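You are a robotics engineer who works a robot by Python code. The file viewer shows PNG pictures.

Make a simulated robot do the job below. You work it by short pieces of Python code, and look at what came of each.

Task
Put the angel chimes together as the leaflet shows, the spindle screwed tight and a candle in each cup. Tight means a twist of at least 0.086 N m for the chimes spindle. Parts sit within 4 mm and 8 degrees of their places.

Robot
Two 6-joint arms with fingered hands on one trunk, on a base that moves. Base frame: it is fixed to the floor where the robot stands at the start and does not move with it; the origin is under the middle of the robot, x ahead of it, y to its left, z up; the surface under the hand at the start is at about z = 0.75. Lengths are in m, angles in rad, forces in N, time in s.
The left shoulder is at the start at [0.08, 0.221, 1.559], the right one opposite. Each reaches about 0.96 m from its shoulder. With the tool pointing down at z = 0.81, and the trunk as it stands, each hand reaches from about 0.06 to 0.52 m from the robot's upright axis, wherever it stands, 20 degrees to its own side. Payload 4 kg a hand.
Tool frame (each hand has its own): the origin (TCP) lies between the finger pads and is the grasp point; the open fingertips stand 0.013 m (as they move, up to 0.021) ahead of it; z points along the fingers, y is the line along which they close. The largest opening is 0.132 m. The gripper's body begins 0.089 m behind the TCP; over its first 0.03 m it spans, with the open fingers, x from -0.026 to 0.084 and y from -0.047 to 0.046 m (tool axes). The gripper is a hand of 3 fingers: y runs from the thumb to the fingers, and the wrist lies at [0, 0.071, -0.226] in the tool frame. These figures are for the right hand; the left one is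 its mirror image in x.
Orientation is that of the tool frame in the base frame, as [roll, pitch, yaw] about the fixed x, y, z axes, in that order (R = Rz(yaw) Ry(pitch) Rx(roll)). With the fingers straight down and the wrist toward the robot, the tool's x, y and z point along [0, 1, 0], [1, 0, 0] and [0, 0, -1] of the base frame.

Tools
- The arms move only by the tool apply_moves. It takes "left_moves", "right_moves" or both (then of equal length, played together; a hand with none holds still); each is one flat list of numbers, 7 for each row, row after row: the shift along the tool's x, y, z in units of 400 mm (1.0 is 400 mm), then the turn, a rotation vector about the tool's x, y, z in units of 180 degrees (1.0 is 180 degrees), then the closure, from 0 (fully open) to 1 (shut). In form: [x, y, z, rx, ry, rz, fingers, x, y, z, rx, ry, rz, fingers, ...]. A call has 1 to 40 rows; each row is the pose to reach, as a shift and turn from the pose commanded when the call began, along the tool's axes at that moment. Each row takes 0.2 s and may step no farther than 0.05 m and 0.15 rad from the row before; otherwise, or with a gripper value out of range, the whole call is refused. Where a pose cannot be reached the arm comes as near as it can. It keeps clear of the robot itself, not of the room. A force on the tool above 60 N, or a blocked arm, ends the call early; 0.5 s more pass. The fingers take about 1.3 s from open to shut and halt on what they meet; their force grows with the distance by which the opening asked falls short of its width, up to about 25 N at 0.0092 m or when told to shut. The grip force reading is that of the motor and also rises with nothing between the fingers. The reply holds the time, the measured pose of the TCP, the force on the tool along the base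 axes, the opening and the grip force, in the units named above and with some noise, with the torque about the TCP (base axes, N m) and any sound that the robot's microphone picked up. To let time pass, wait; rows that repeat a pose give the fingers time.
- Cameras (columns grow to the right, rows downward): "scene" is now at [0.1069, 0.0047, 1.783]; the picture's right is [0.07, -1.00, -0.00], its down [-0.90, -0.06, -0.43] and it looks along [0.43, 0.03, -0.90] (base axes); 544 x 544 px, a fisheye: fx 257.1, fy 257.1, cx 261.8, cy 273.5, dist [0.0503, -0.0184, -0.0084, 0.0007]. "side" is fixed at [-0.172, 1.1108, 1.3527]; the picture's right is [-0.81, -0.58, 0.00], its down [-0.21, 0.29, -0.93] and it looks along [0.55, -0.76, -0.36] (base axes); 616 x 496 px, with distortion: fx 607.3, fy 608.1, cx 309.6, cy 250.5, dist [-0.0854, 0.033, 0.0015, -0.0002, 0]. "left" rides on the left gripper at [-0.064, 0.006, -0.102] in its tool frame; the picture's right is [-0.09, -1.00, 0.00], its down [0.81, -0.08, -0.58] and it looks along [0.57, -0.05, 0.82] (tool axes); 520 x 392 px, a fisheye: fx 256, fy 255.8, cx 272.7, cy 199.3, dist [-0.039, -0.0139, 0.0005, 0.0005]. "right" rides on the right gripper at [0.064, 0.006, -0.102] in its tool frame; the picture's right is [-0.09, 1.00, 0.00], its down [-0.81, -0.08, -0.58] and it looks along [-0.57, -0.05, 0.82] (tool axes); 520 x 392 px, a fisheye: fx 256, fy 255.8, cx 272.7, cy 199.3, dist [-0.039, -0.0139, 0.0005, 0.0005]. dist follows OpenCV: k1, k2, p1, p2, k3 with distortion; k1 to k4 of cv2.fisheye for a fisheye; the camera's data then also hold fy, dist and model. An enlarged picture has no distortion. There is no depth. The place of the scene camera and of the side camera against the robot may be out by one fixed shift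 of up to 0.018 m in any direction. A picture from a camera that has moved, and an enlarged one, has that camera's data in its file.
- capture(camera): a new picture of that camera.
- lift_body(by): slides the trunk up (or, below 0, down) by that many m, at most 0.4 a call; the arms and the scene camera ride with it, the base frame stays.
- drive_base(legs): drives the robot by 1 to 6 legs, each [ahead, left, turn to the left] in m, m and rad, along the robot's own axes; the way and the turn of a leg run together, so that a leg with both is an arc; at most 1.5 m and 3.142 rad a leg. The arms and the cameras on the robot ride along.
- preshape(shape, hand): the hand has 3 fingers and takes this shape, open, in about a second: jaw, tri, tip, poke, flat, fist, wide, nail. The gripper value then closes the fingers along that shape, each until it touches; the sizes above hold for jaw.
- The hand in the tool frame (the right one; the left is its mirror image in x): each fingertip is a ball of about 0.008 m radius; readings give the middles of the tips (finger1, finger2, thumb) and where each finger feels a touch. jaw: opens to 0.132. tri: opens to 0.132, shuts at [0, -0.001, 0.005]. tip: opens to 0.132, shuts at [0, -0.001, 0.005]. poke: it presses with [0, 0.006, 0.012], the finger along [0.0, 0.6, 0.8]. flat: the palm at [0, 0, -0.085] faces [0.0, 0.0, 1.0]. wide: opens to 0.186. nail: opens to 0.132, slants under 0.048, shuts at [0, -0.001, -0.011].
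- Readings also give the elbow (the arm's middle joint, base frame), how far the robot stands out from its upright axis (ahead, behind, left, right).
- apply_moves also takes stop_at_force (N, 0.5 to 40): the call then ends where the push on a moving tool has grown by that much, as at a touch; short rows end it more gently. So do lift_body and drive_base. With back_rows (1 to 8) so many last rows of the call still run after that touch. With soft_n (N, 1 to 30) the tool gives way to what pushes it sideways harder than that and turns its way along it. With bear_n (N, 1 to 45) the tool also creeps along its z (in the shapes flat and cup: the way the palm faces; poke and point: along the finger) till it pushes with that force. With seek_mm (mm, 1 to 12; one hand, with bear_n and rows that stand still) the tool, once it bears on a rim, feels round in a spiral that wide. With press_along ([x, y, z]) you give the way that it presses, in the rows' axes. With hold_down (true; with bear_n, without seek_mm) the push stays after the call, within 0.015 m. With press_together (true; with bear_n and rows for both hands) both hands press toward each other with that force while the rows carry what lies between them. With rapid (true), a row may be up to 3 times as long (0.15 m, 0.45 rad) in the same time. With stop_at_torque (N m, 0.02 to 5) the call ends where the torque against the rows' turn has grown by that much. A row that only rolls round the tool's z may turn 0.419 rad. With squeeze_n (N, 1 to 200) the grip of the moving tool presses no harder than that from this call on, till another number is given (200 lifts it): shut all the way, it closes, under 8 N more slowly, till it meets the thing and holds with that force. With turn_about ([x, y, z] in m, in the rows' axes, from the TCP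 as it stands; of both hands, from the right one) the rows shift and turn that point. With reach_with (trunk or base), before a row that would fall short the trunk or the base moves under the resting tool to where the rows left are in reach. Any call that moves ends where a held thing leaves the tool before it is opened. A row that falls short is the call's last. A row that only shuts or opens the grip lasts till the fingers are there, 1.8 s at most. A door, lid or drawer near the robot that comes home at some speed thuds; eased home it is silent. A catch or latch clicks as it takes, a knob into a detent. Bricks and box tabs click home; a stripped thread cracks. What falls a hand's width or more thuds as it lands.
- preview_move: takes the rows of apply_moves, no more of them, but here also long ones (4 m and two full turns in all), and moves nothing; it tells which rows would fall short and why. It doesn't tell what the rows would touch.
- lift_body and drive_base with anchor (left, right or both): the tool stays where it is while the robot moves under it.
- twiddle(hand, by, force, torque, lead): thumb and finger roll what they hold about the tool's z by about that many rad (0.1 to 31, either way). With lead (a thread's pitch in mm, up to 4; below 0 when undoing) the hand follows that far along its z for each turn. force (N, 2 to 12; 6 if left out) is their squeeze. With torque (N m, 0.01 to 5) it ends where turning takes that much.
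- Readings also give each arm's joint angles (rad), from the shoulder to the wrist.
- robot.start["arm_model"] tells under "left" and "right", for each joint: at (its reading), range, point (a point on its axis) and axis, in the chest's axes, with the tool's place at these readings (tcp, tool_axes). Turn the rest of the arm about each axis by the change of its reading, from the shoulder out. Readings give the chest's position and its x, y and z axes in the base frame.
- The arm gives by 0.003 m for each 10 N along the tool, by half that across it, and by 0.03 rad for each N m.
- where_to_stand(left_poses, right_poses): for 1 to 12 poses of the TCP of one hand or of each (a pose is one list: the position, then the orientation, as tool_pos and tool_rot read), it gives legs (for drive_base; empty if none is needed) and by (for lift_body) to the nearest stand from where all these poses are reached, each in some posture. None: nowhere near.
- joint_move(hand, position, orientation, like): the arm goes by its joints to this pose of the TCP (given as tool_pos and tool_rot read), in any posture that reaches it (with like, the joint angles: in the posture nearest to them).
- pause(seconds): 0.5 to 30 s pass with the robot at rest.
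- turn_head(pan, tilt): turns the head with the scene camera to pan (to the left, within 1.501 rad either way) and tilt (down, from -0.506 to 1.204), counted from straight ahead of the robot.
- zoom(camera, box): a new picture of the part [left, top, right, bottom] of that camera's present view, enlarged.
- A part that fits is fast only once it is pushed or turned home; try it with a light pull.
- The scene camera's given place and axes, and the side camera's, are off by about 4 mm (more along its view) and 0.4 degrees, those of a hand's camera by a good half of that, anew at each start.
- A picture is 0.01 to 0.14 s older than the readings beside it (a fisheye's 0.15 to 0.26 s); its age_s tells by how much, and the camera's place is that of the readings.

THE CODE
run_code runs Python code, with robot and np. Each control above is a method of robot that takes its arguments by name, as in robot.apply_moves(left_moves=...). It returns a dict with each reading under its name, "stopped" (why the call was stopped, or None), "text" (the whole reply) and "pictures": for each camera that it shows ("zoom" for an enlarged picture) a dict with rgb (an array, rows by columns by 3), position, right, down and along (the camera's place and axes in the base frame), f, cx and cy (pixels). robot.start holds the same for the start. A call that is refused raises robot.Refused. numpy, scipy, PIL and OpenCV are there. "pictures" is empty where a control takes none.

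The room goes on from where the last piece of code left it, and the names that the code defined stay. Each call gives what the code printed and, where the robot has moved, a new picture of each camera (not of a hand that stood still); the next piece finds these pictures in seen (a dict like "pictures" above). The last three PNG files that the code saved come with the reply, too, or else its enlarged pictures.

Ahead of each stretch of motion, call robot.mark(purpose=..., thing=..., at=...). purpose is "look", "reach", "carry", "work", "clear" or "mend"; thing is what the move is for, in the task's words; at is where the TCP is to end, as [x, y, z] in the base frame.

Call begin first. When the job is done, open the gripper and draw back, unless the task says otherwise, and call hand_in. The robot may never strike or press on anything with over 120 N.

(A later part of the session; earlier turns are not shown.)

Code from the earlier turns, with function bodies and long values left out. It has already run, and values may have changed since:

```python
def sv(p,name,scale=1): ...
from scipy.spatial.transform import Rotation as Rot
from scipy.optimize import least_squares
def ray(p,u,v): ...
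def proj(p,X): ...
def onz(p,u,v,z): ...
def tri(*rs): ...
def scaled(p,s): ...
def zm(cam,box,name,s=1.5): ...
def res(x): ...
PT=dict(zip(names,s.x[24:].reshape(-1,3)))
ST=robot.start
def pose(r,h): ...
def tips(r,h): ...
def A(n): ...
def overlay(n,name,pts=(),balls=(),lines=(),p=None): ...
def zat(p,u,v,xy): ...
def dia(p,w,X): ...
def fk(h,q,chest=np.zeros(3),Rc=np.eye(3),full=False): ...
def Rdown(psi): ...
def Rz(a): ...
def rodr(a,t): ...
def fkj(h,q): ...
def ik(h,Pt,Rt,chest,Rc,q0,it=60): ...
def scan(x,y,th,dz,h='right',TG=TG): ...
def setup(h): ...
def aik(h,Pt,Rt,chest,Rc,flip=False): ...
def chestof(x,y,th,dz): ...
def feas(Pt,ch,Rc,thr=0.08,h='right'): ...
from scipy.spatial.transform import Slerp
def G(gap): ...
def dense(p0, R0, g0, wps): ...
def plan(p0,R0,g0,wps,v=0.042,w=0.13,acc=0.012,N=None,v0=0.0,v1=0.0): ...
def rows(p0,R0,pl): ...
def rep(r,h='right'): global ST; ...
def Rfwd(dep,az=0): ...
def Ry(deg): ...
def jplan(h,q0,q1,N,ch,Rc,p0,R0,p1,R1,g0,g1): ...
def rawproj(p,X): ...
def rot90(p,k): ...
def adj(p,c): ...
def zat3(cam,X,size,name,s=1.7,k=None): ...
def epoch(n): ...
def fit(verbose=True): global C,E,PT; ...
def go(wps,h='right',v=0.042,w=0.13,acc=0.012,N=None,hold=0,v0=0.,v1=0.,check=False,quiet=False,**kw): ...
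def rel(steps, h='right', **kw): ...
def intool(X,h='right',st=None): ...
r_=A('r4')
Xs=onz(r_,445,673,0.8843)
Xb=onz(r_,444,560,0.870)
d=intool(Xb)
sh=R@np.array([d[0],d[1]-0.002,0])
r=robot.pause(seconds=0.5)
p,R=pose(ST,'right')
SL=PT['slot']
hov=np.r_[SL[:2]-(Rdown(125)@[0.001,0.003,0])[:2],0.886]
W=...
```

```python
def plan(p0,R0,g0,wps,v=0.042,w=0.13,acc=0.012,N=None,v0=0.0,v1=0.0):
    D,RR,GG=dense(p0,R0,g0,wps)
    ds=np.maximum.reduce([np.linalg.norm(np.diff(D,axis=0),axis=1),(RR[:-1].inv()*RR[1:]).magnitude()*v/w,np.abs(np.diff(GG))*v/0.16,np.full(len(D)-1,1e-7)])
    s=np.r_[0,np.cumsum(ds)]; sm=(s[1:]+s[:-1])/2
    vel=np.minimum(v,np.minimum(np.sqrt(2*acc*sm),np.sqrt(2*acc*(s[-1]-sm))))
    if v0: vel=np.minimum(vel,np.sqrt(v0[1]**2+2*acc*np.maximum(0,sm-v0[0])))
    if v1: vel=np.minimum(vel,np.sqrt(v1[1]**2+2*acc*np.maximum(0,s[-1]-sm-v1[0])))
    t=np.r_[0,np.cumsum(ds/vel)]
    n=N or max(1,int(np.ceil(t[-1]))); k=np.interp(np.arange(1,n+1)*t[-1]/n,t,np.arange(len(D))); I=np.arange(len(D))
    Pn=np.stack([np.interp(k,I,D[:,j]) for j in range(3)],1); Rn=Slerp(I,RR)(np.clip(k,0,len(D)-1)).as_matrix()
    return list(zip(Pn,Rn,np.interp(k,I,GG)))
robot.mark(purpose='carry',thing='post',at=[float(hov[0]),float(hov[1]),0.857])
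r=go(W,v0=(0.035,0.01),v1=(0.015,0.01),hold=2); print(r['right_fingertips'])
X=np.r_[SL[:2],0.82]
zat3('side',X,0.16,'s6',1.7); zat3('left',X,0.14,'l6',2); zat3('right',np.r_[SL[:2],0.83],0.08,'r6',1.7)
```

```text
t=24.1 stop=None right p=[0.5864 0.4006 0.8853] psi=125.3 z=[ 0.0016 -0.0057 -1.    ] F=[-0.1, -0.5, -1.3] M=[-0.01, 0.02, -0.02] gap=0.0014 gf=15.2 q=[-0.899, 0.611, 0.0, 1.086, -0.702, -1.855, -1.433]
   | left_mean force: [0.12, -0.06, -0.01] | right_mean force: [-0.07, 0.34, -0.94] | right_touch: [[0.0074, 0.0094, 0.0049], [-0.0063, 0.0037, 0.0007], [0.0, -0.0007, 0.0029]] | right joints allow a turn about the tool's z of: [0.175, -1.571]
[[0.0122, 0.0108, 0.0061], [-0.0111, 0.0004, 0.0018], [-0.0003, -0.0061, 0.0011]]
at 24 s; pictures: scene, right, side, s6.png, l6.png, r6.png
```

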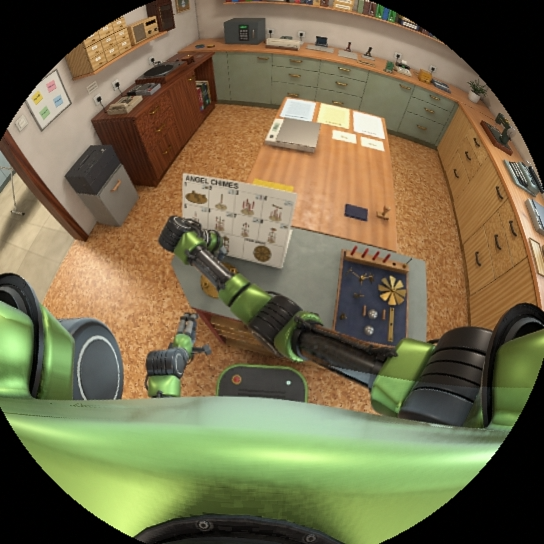

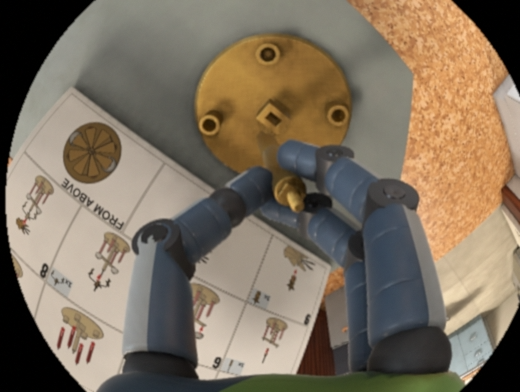

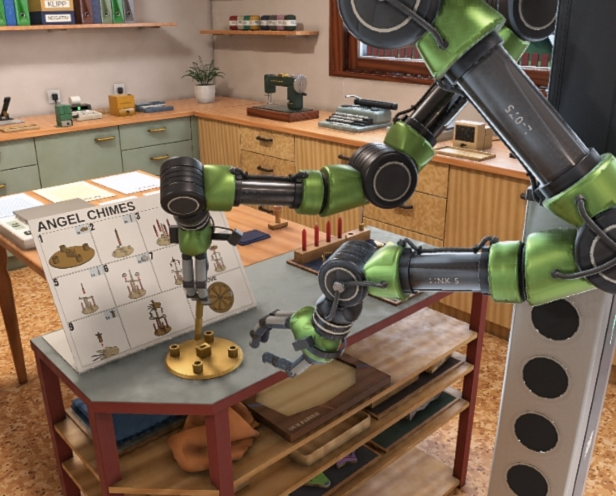

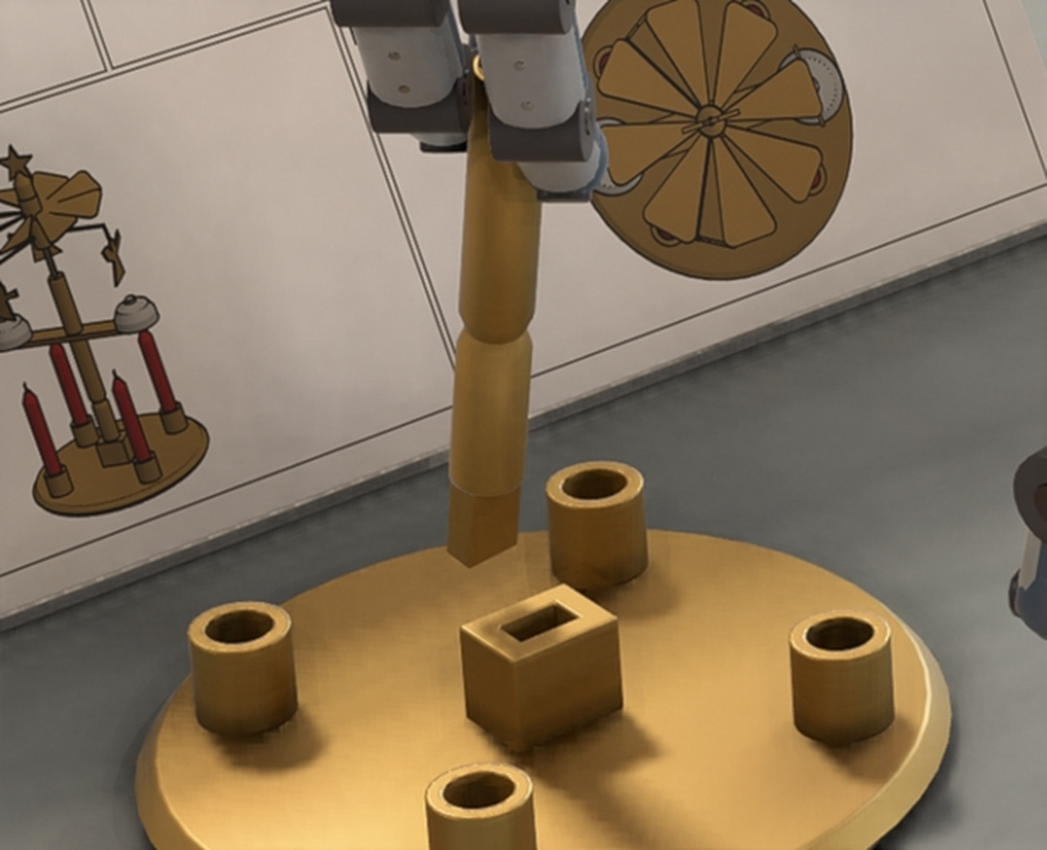

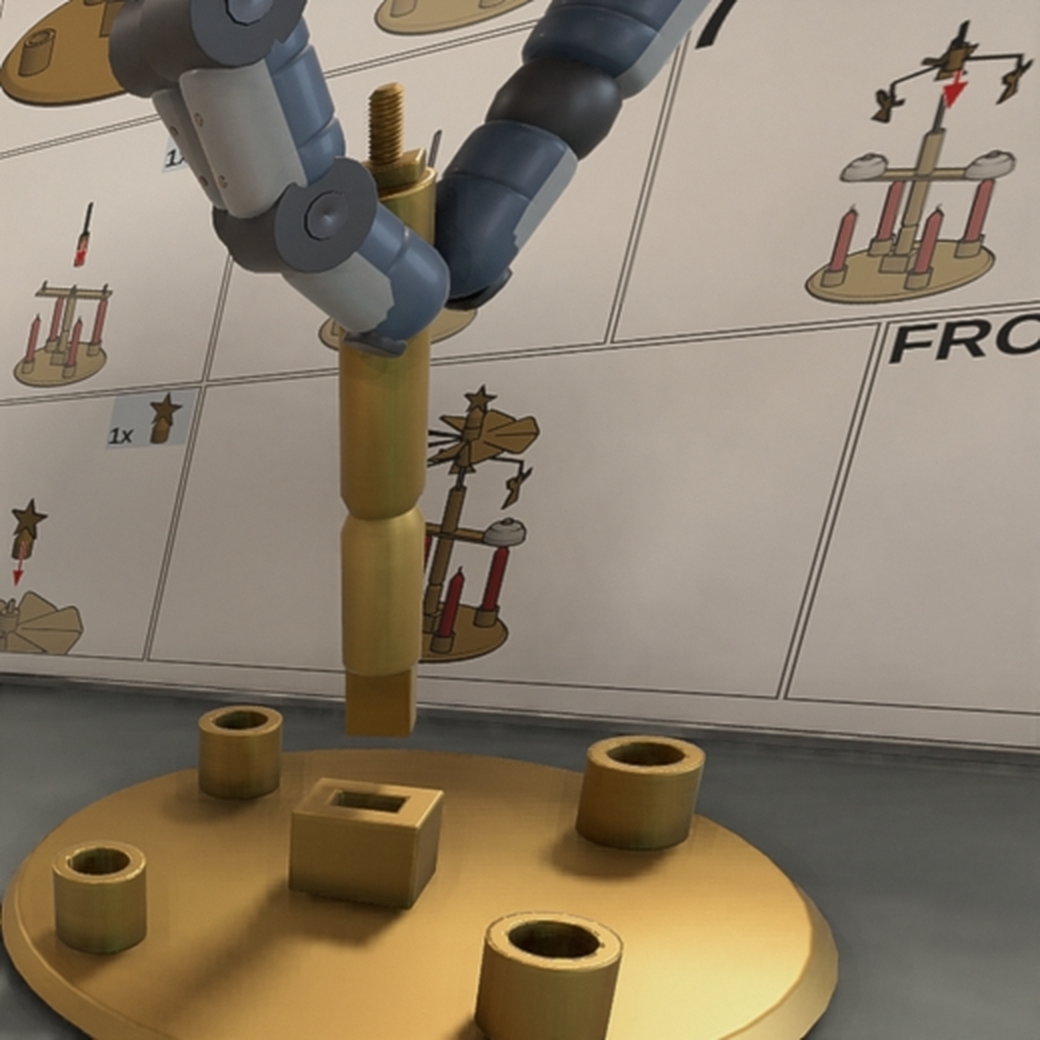

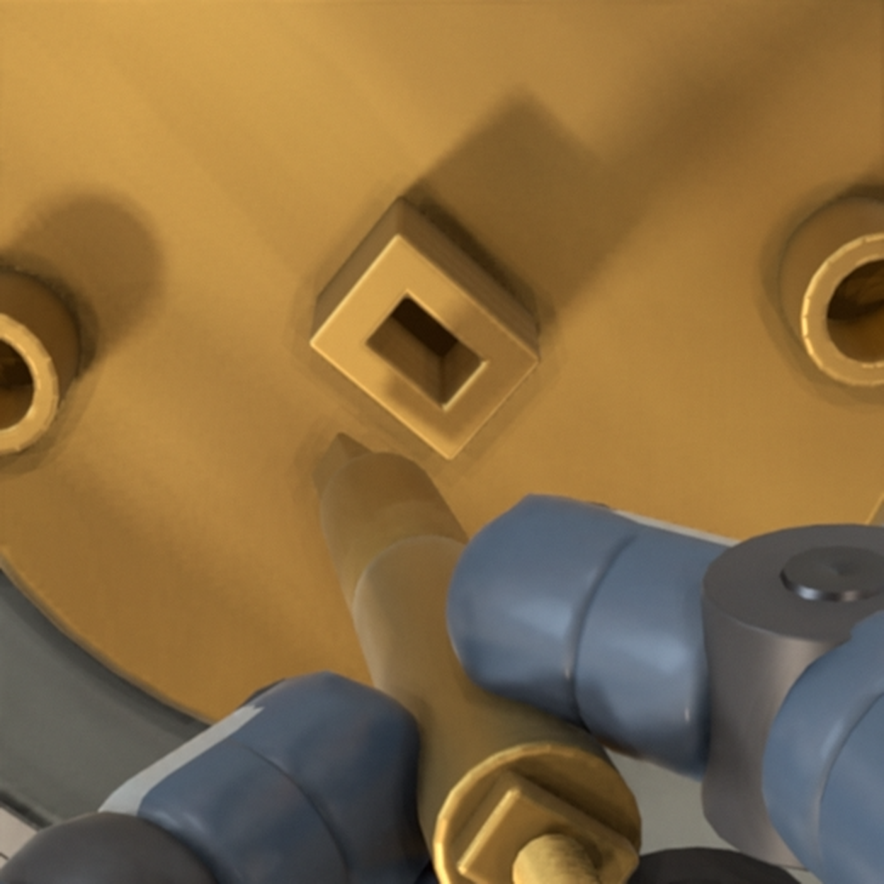

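```python
def anchor(n,refs):
    p=A(n); a=np.array([ray(p,u,v)[1] for X,u,v in refs]).mean(0); b=np.array([(np.array(X)-p['position'])/np.linalg.norm(np.array(X)-p['position']) for X,u,v in refs]).mean(0)
    a/=np.linalg.norm(a); b/=np.linalg.norm(b); R=Rot.from_rotvec(np.cross(a,b)).as_matrix(); q=dict(p)
    for k in('right','down','along'): q[k]=R@p[k]
    print(n,'anchor mm',round(1000*np.linalg.norm(np.cross(a,b))*np.linalg.norm(refs[0][0]-p['position']),2)); return q
def axisfit(obs,z0,guess):
    # obs: (cam,u,v,signed or unsigned radius) silhouette points or axis points (r=0); returns point at z0 and direction
    def f(x):
        c=np.array([x[0],x[1],z0]); d=np.array([x[2],x[3],1.]); out=[]
        for p,u,v,rad in obs:
            o,e=ray(p,u,v); n=np.cross(d,e); n/=np.linalg.norm(n); out.append((c-o)@n-rad)
        return np.array(out)*1000
    s=least_squares(f,np.r_[guess[:2],0,0]); d=np.r_[s.x[2:],1]; print('axis res mm',np.round(s.fun,2)); return np.r_[s.x[:2],z0],d/np.linalg.norm(d)
s=anchor('s6',[(SL,540,621),(PT['cupL'],240,626),(PT['cupR'],595,484),(PT['cupF'],840,633)])
l=anchor('l6',[(SL,368,801),(PT['cupL'],240,719),(PT['cupR'],645,751),(PT['cupF'],553,939),(PT['cupN'],100,860)])
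rr=anchor('r6',[(SL,427,351)])
c1=tri(ray(s,470,569),ray(l,346,735)); c2=tri(ray(s,517,548),ray(l,410,737),ray(rr,340,433)); print(c1,c2)
e=c1[0]-c2[0]; print('edge',np.linalg.norm(e),np.degrees(np.arctan2(e[1],e[0])))
c,d=axisfit([(s,486,470,0),(s,493.5,365,0),(s,498.5,300,0),(s,503,225,0),(l,382.5,650,0),(l,383,545,0),(l,383.5,480,0),(l,386,370,0),(l,387,90,0)],0.79,SL)
print(c,d,np.degrees(np.arccos(d[2])))
zc=(c1[0]+c2[0])/2; B=c+d*((zc-c)@d); print('bottom centre',B,'slot',SL)
TOP=B+d*0.1235
def circ(c,d,r,n=40):
    a=np.cross(d,[1,0,0]);a/=np.linalg.norm(a);b=np.cross(d,a);t=np.linspace(0,2*np.pi,n); return c+r*(np.outer(np.cos(t),a)+np.outer(np.sin(t),b))
for n,p in(('s6',s),('l6',l),('r6',rr)): overlay(n,'o'+n,p=p,lines=[[B,TOP]]+[circ(B+d*h,d,0.007) for h in(0.016,0.051,0.109)])
```

```text
s6 anchor mm 0.16
l6 anchor mm 0.35
r6 anchor mm 3.08
(array([0.5968, 0.4068, 0.7883]), [np.float64(0.0), np.float64(0.0)]) (array([0.5966, 0.3951, 0.788 ]), [np.float64(0.4), np.float64(0.2), np.float64(0.2)])
edge 0.011652546020437846 88.98754655885658
axis res mm [-0.02  0.    0.08 -0.06  0.02 -0.06 -0.07  0.17 -0.06]
[0.6001 0.4006 0.79  ] [-0.2103  0.0382  0.9769] 12.342930347368231
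bottom centre [0.6003 0.4005 0.789 ] slot [0.5852 0.401  0.7784]
at 24 s; pictures: os6.png, ol6.png, or6.png
```

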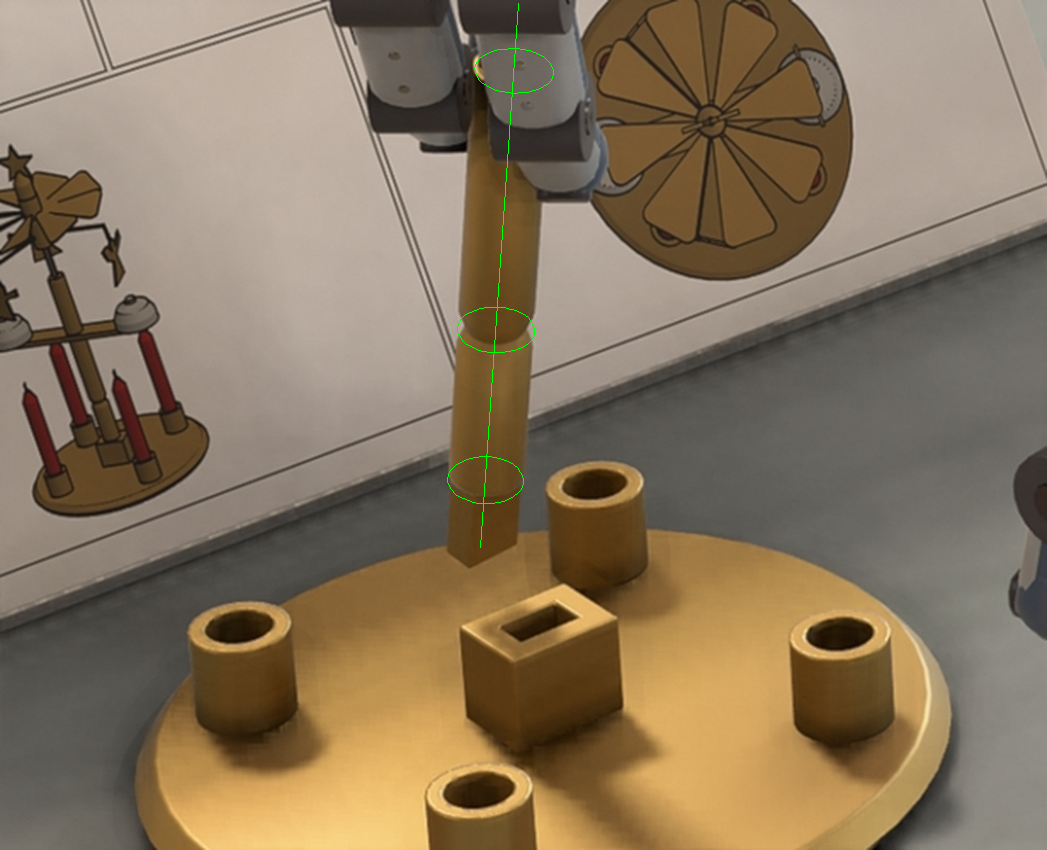

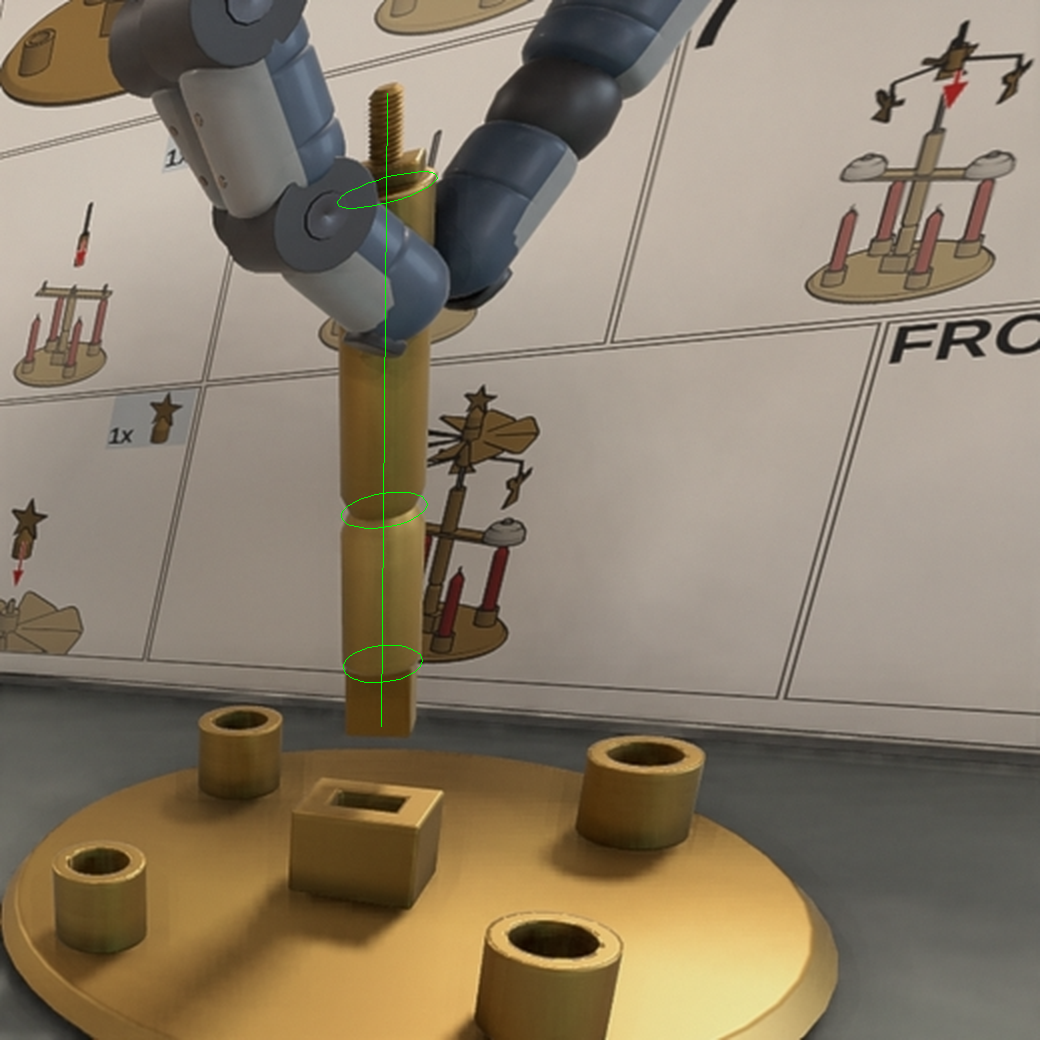

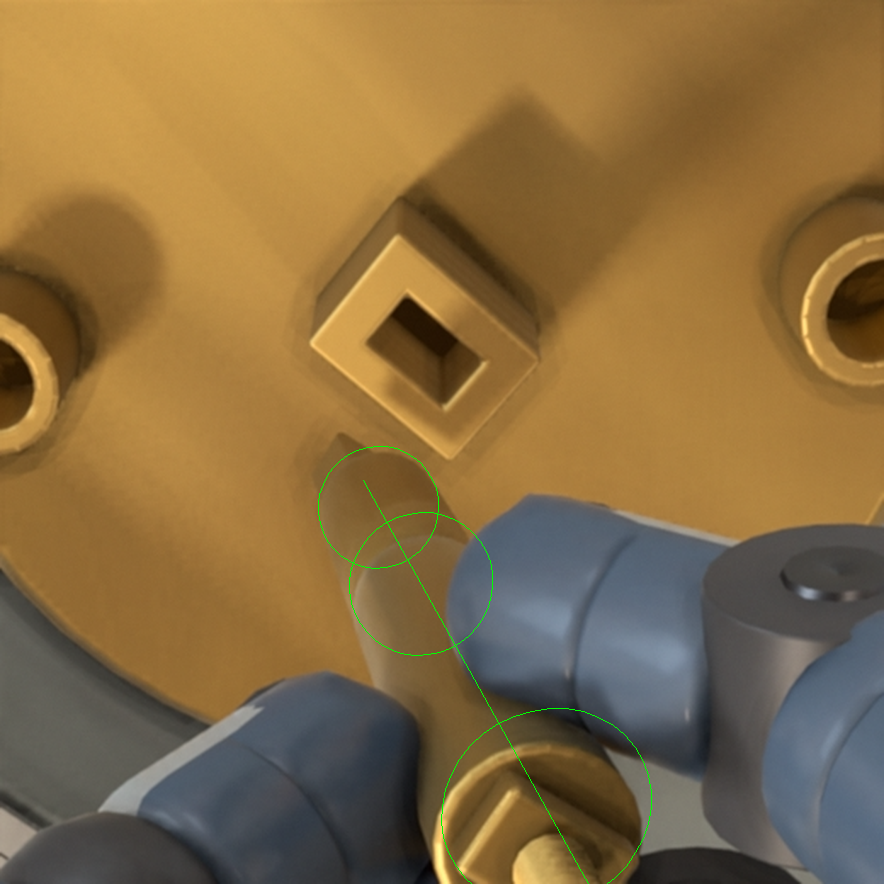

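```python
def onplane(p,u,v,X,n):
    o,e=ray(p,u,v); return o+e*((X-o)@n)/(e@n)
def upright(d):
    ax=np.cross(d,[0,0,1.]); s=np.linalg.norm(ax); return Rot.from_rotvec(ax/max(s,1e-9)*np.arcsin(s)).as_matrix()
U=upright(d); K=B+d*0.112
k=[onplane(rr,u,v,K,d) for u,v in[(459,864),(516,786),(637,862)]]
for e in(k[1]-k[0],k[2]-k[1],c1[0]-c2[0]): e=U@e; print(np.linalg.norm(e),np.degrees(np.arctan2(e[1],e[0])))
p,R=pose(ST,'right'); print('post in tool',intool(B),R.T@d)
def target(B,d,dyaw,Bt,st=None):
    p,R=pose(st or ST,'right'); M=Rz(np.radians(dyaw))@upright(d); return np.array(Bt)+M@(p-B),M@R
for dy in(-9,):
    pt,Rt=target(B,d,dy,SL+[0,0,0.004]); print(pt,Rt[:,2])
    ch=np.array(ST['chest position']); Rc=np.array(ST['chest axes']).T
    print(ch,aik('right',pt,Rt,ch,Rc),aik('right',pt-[0,0,0.02],Rt,ch,Rc),aik('right',p,R,ch,Rc))
    go([(pt,Rt,1.0),(pt-[0,0,0.02],Rt,1.0)],v=0.01,w=0.06,check=True)
```

```text
0.006248989632113985 174.43445980792254
0.009931958289195943 84.05343900008472
0.011652546020437847 88.38357258850573
post in tool [-0.0115 -0.0076  0.0964] [ 0.1516  0.1472 -0.9774]
[0.5912 0.3963 0.8795] [-0.2011  0.0648 -0.9774]
[0.0986 0.2137 1.3914] (array([-0.8011,  0.7433,  0.    ,  0.8429, -0.4893, -1.8841, -1.3605]), np.float64(0.12304397598316874)) (array([-0.8011,  0.7554,  0.    ,  0.7622, -0.48  , -1.8233, -1.3272]), np.float64(0.18378849296113597)) (array([-0.8925,  0.6283,  0.    ,  1.0478, -0.6959, -1.8357, -1.4231]), np.float64(0.1714092067986892))
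8 rows; margins [0.16, 0.15, 0.14, 0.13, 0.13, 0.14, 0.17, 0.18]
every row is in reach
at 24 s; pictures: scene, side
```

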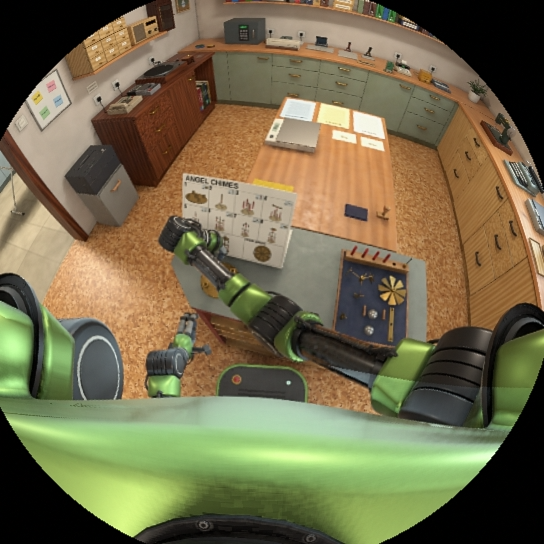

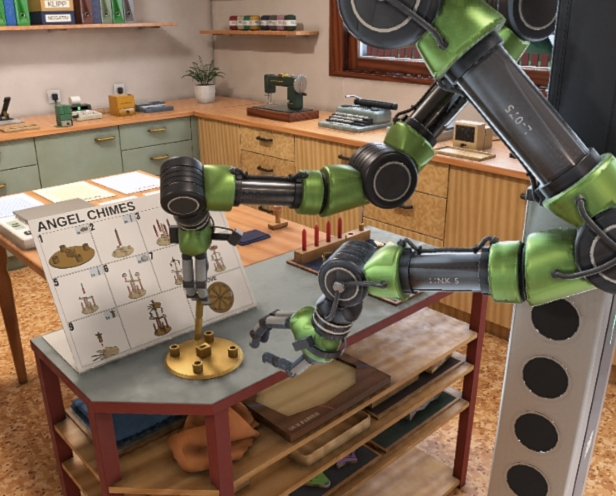

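```python
pt,Rt=target(B,d,-6,SL+[0,0,0.0045])
r=go([(pt,Rt,1.0)],v=0.01,w=0.06,acc=0.005,hold=2); print(r['right_fingertips'])
zat3('side',np.r_[SL[:2],0.815],0.13,'s7',1.7); zat3('left',np.r_[SL[:2],0.82],0.12,'l7',2); zat3('right',np.r_[SL[:2],0.85],0.08,'r7',1.7)
```

```text
t=25.8 stop=None right p=[0.5913 0.3951 0.8807] psi=118.6 z=[-0.2019  0.0547 -0.9779] F=[0.3, -0.5, -1.2] M=[0.0, 0.01, 0.0] gap=0.0013 gf=15.2 q=[-0.812, 0.71, 0.0, 0.915, -0.51, -1.894, -1.415]
   | left_mean force: [0.42, 0.31, -0.1] | right_mean force: [-0.11, 0.05, -0.9] | right_touch: [[0.007, 0.0088, 0.0045], [-0.0058, 0.0046, 0.0018], [-0.0005, -0.0007, 0.0028]] | right joints allow a turn about the tool's z of: [0.175, -1.571]
[[0.0122, 0.0108, 0.0061], [-0.0111, 0.0004, 0.0018], [-0.0003, -0.0061, 0.0011]]
at 26 s; pictures: scene, right, side, s7.png, l7.png, r7.png
```

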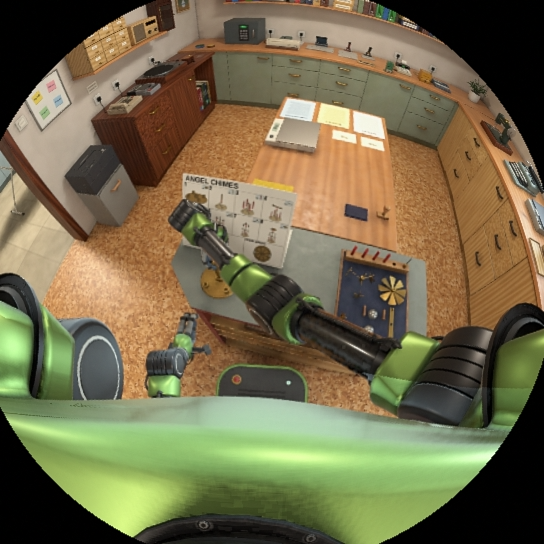

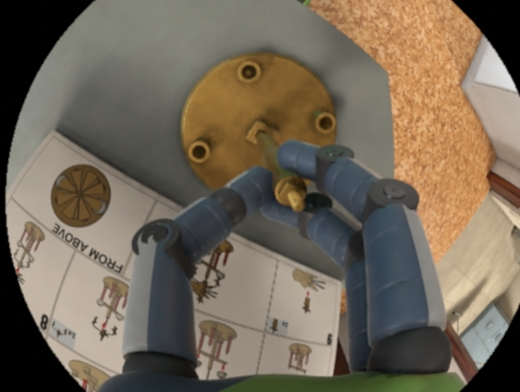

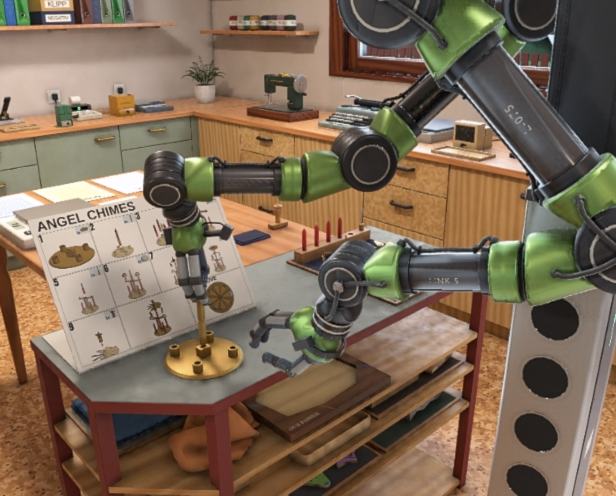

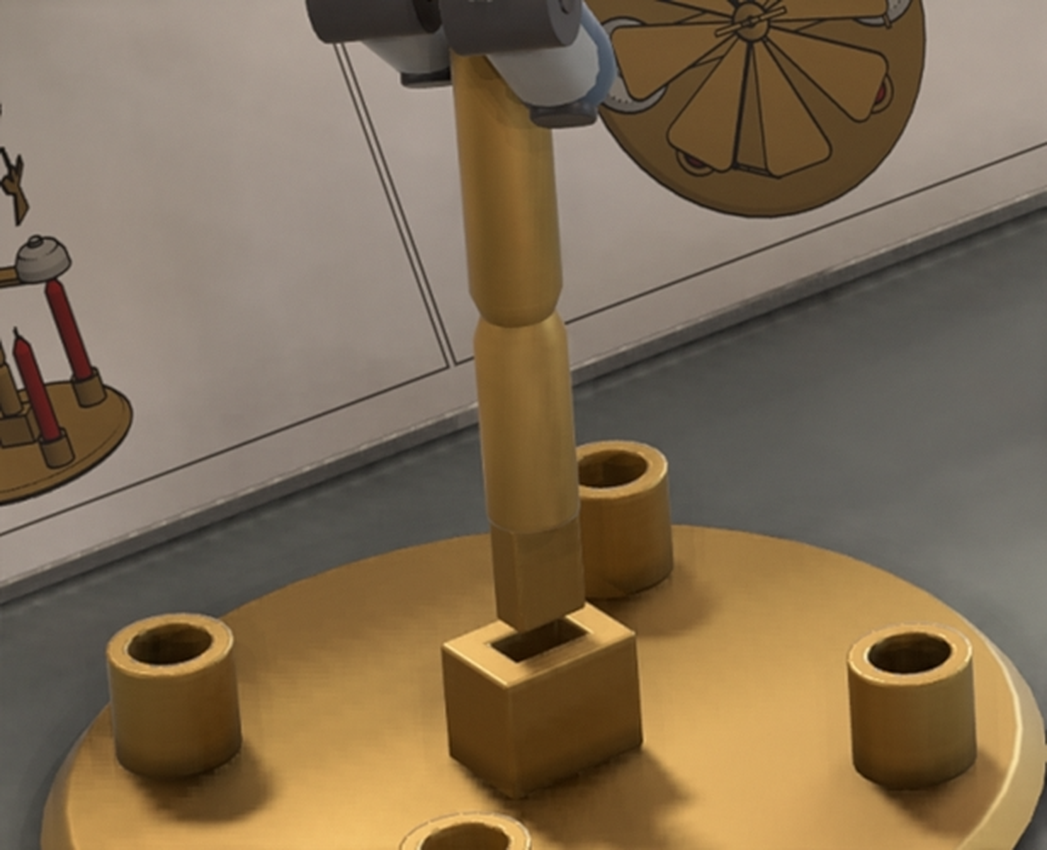

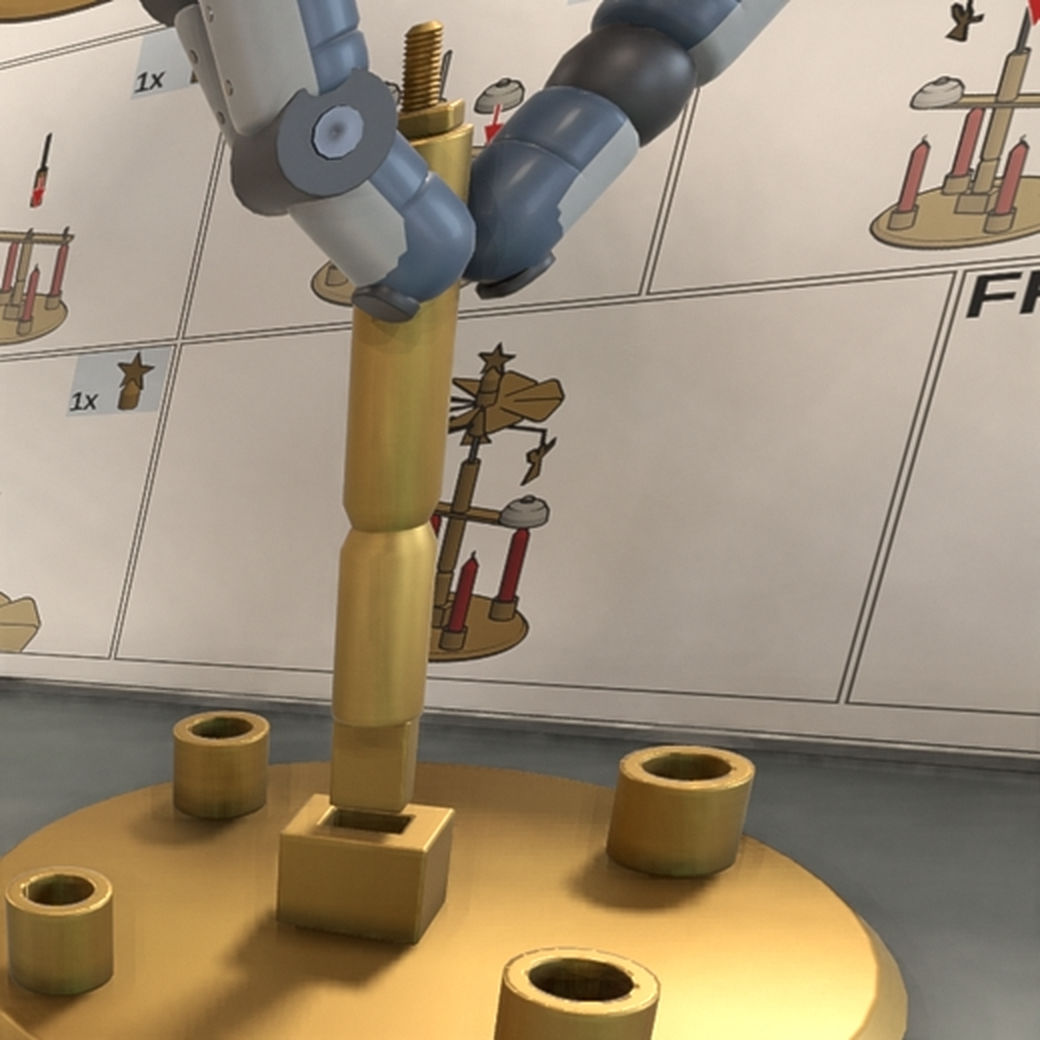

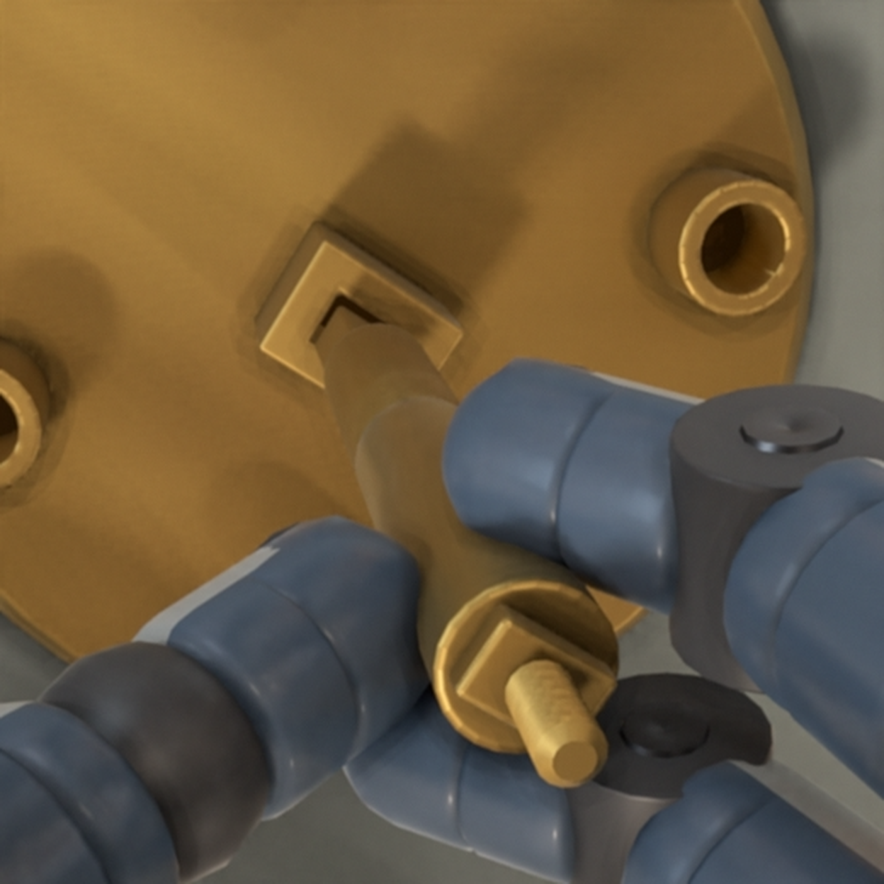

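```python
s=anchor('s7',[(SL,539,639),(PT['cupL'],169,645),(PT['cupF'],910,654)])
l=anchor('l7',[(SL,367,820),(PT['cupL'],221,727),(PT['cupR'],686,765),(PT['cupF'],581,978),(PT['cupN'],59,888)])
rr=anchor('r7',[(SL,359,323)])
c1=tri(ray(s,519,632),ray(l,331,805)); c2=tri(ray(s,585,607),ray(l,403,812),ray(rr,340,305)); print(c1,c2)
e=c1[0]-c2[0]; print('edge',np.linalg.norm(e),np.degrees(np.arctan2(e[1],e[0])))
c,d=axisfit([(s,532,505,0),(s,521.5,365,0),(s,516,280,0),(s,505,140,0),(l,378,700,0),(l,386,570,0),(l,392.5,490,0),(l,404,340,0),(l,424,27,0)],0.783,SL)
print(c,d,np.degrees(np.arccos(d[2])))
zc=(c1[0]+c2[0])/2; B=c+d*((zc-c)@d); print('bottom centre',B,'minus slot',B-SL)
k=[onplane(rr,u,v,B+d*0.112,d) for u,v in[(459,693),(508,621),(614,686)]]
for e in(k[1]-k[0],k[2]-k[1]): print(np.linalg.norm(e),np.degrees(np.arctan2(e[1],e[0])))
k=[onz(rr,u,v,SL[2]) for u,v in[(261,346),(324,240),(463,329)]]
for e in(k[1]-k[0],k[2]-k[1]): print('socket',np.linalg.norm(e),np.degrees(np.arctan2(e[1],e[0])))
```

```text
s7 anchor mm 0.25
l7 anchor mm 0.36
r7 anchor mm 0.83
(array([0.5832, 0.4067, 0.7826]), [np.float64(0.4), np.float64(0.4)]) (array([0.5823, 0.3957, 0.7823]), [np.float64(1.3), np.float64(0.5), np.float64(1.6)])
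edge 0.011082175857706432 85.18474102430174
axis res mm [-0.01 -0.04  0.07 -0.03  0.02 -0.12  0.01  0.16 -0.07]
[0.5849 0.4007 0.783 ] [-0.0072  0.0073  0.9999] 0.5887263537370567
bottom centre [0.5849 0.4007 0.7825] minus slot [-0.0004 -0.0003  0.004 ]
0.006484353126325677 170.5068516400041
0.009958877794942849 78.24707517935835
socket 0.01706792750422355 169.99216488070547
socket 0.023425298259911152 80.27667369864392
at 26 s; pictures: none, as the robot has not moved
```

```python
z0=pose(ST,'right')[0][2]
r=rel([(0.0004,0.0003,-0.002*i,0,1.0) for i in range(1,12)],stop_at_force=4); print(r['right_fingertips'],'down',z0-pose(ST,'right')[0][2])
zat3('side',np.r_[SL[:2],0.815],0.13,'s8',1.5); zat3('left',np.r_[SL[:2],0.82],0.12,'l8',1.7)
```

```text
t=28.6 stop=None right p=[0.5907 0.3951 0.8592] psi=118.6 z=[-0.2002  0.0557 -0.9782] F=[0.0, 0.7, -0.3] M=[0.02, -0.02, 0.03] gap=0.0013 gf=14.9 q=[-0.812, 0.721, 0.0, 0.833, -0.499, -1.831, -1.379]
   | right_touch: [[0.0073, 0.0091, 0.0046], [-0.0057, 0.0055, 0.0024], [-0.0006, -0.001, 0.0027]] | right joints allow a turn about the tool's z of: [0.524, -1.571]
[[0.0122, 0.0108, 0.0061], [-0.0111, 0.0004, 0.0018], [-0.0003, -0.0061, 0.0011]] down 0.021500000000000075
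at 29 s; pictures: scene, right, side, s8.png, l8.png
```

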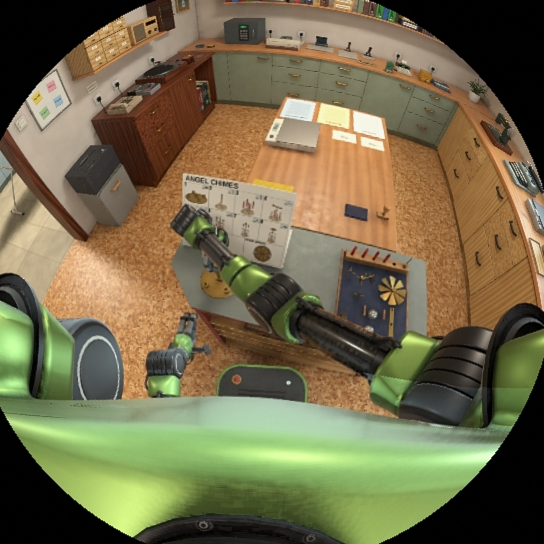

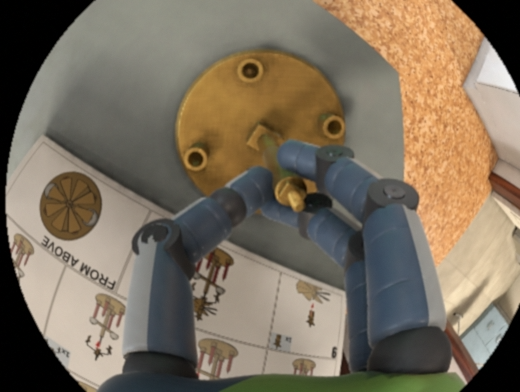

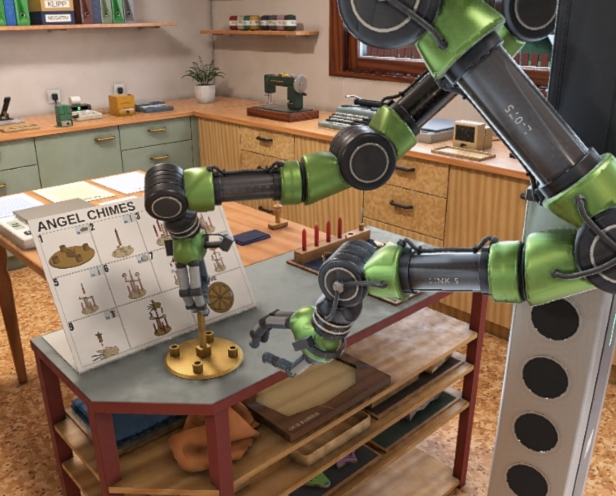

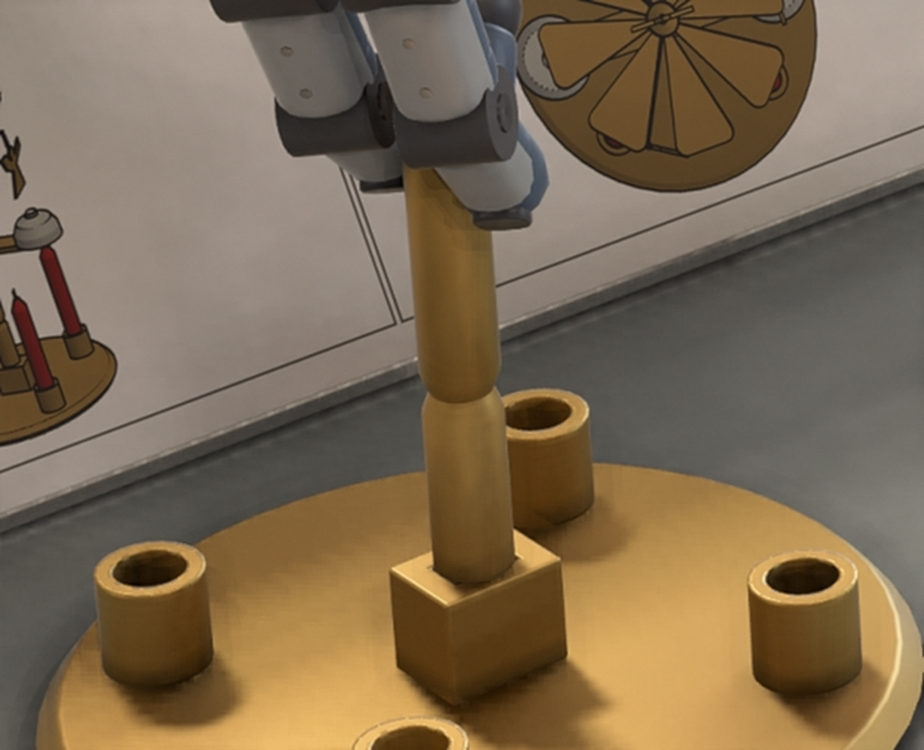

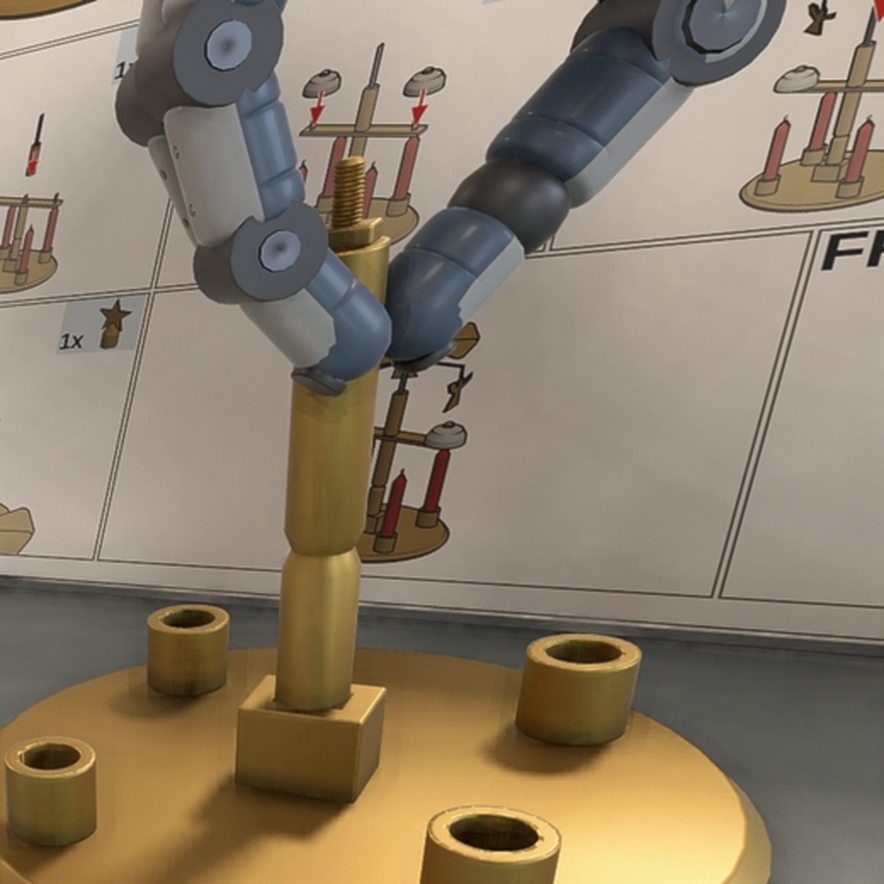

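```python
robot.mark(purpose='work',thing='post',at=[0.591,0.395,0.857])
z0=pose(ST,'right')[0][2]
r=rel([(0,0,-0.001*i,0,1.0) for i in range(1,7)],stop_at_force=8); print(r['right_fingertips'],'down',z0-pose(ST,'right')[0][2])
zat3('left',np.r_[SL[:2],0.82],0.12,'l8',1.7)
```

```text
t=30.4 stop=stopped in row 6 (right hand): the force on the tool changed by as much as was asked; the commanded pose now lies on the row's line, as far along as the tool got right p=[0.5916 0.3967 0.8581] psi=118.6 z=[-0.2029  0.0565 -0.9776] F=[-0.6, 0.2, 0.5] M=[0.01, 0.01, -0.01] gap=0.0015 gf=14.8 q=[-0.812, 0.728, 0.0, 0.819, -0.497, -1.826, -1.375]
   | right_touch: [[0.0066, 0.0087, 0.0045], [-0.0058, 0.0059, 0.0016], [-0.0009, 0.0005, 0.0025]] | right joints allow a turn about the tool's z of: [0.524, -1.571] | stopped in row 6 (right hand): the force on the tool changed by as much as was asked; the commanded pose now lies on the row's line, as far along as the tool got
[[0.0122, 0.0108, 0.0061], [-0.0111, 0.0004, 0.0018], [-0.0004, -0.0057, 0.0019]] down 0.0010999999999999899
at 30 s; pictures: scene, side, l8.png
```

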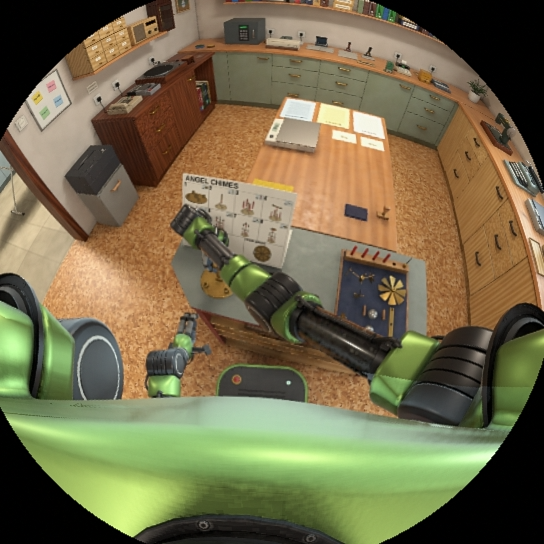

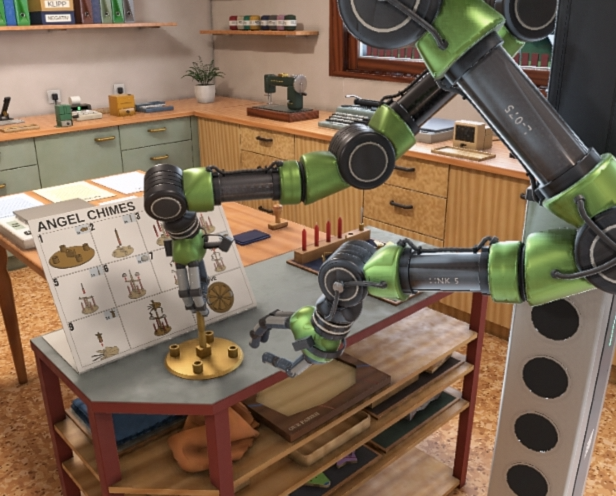

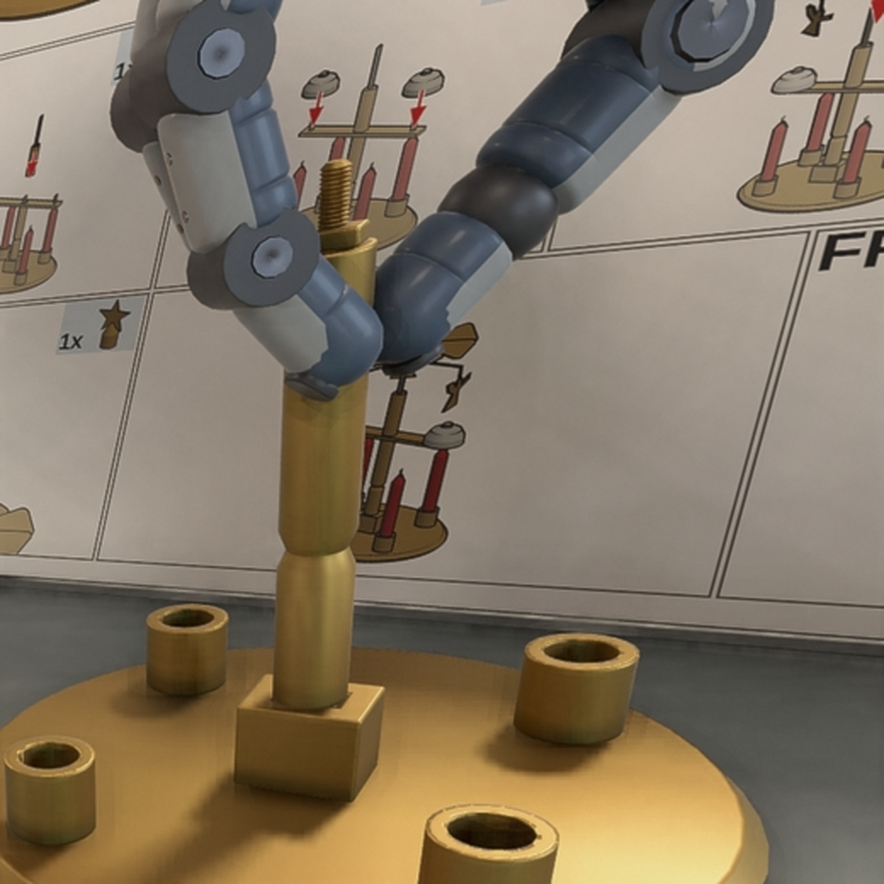

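```python
z0=pose(ST,'right')[0][2]
r=rel([(0,0,0.001,0,1.0),(0,0,0.002,0,1.0),(0,0,0.0025,0,1.0),(0,0,0.0025,0,1.0),(0,0,0.0025,0,1.0)],stop_at_force=4); print('up',pose(ST,'right')[0][2]-z0)
zat3('left',np.r_[SL[:2],0.785],0.05,'l8',1.5)
```

```text
t=31.7 stop=None right p=[0.5899 0.3955 0.8585] psi=118.6 z=[-0.2002  0.0557 -0.9782] F=[0.2, 0.1, -0.9] M=[0.01, -0.02, 0.0] gap=0.0015 gf=15.1 q=[-0.813, 0.721, 0.0, 0.836, -0.499, -1.834, -1.379]
   | left_mean force: [-0.07, 0.2, -0.06] | right_mean force: [-0.13, -0.16, -1.24] | right_touch: [[0.0065, 0.0086, 0.0051], [-0.0066, 0.0054, 0.0029], [-0.0015, 0.0002, 0.0032]] | right joints allow a turn about the tool's z of: [0.524, -1.571]
up 0.00040000000000006697
at 32 s; pictures: scene, side, l8.png
```

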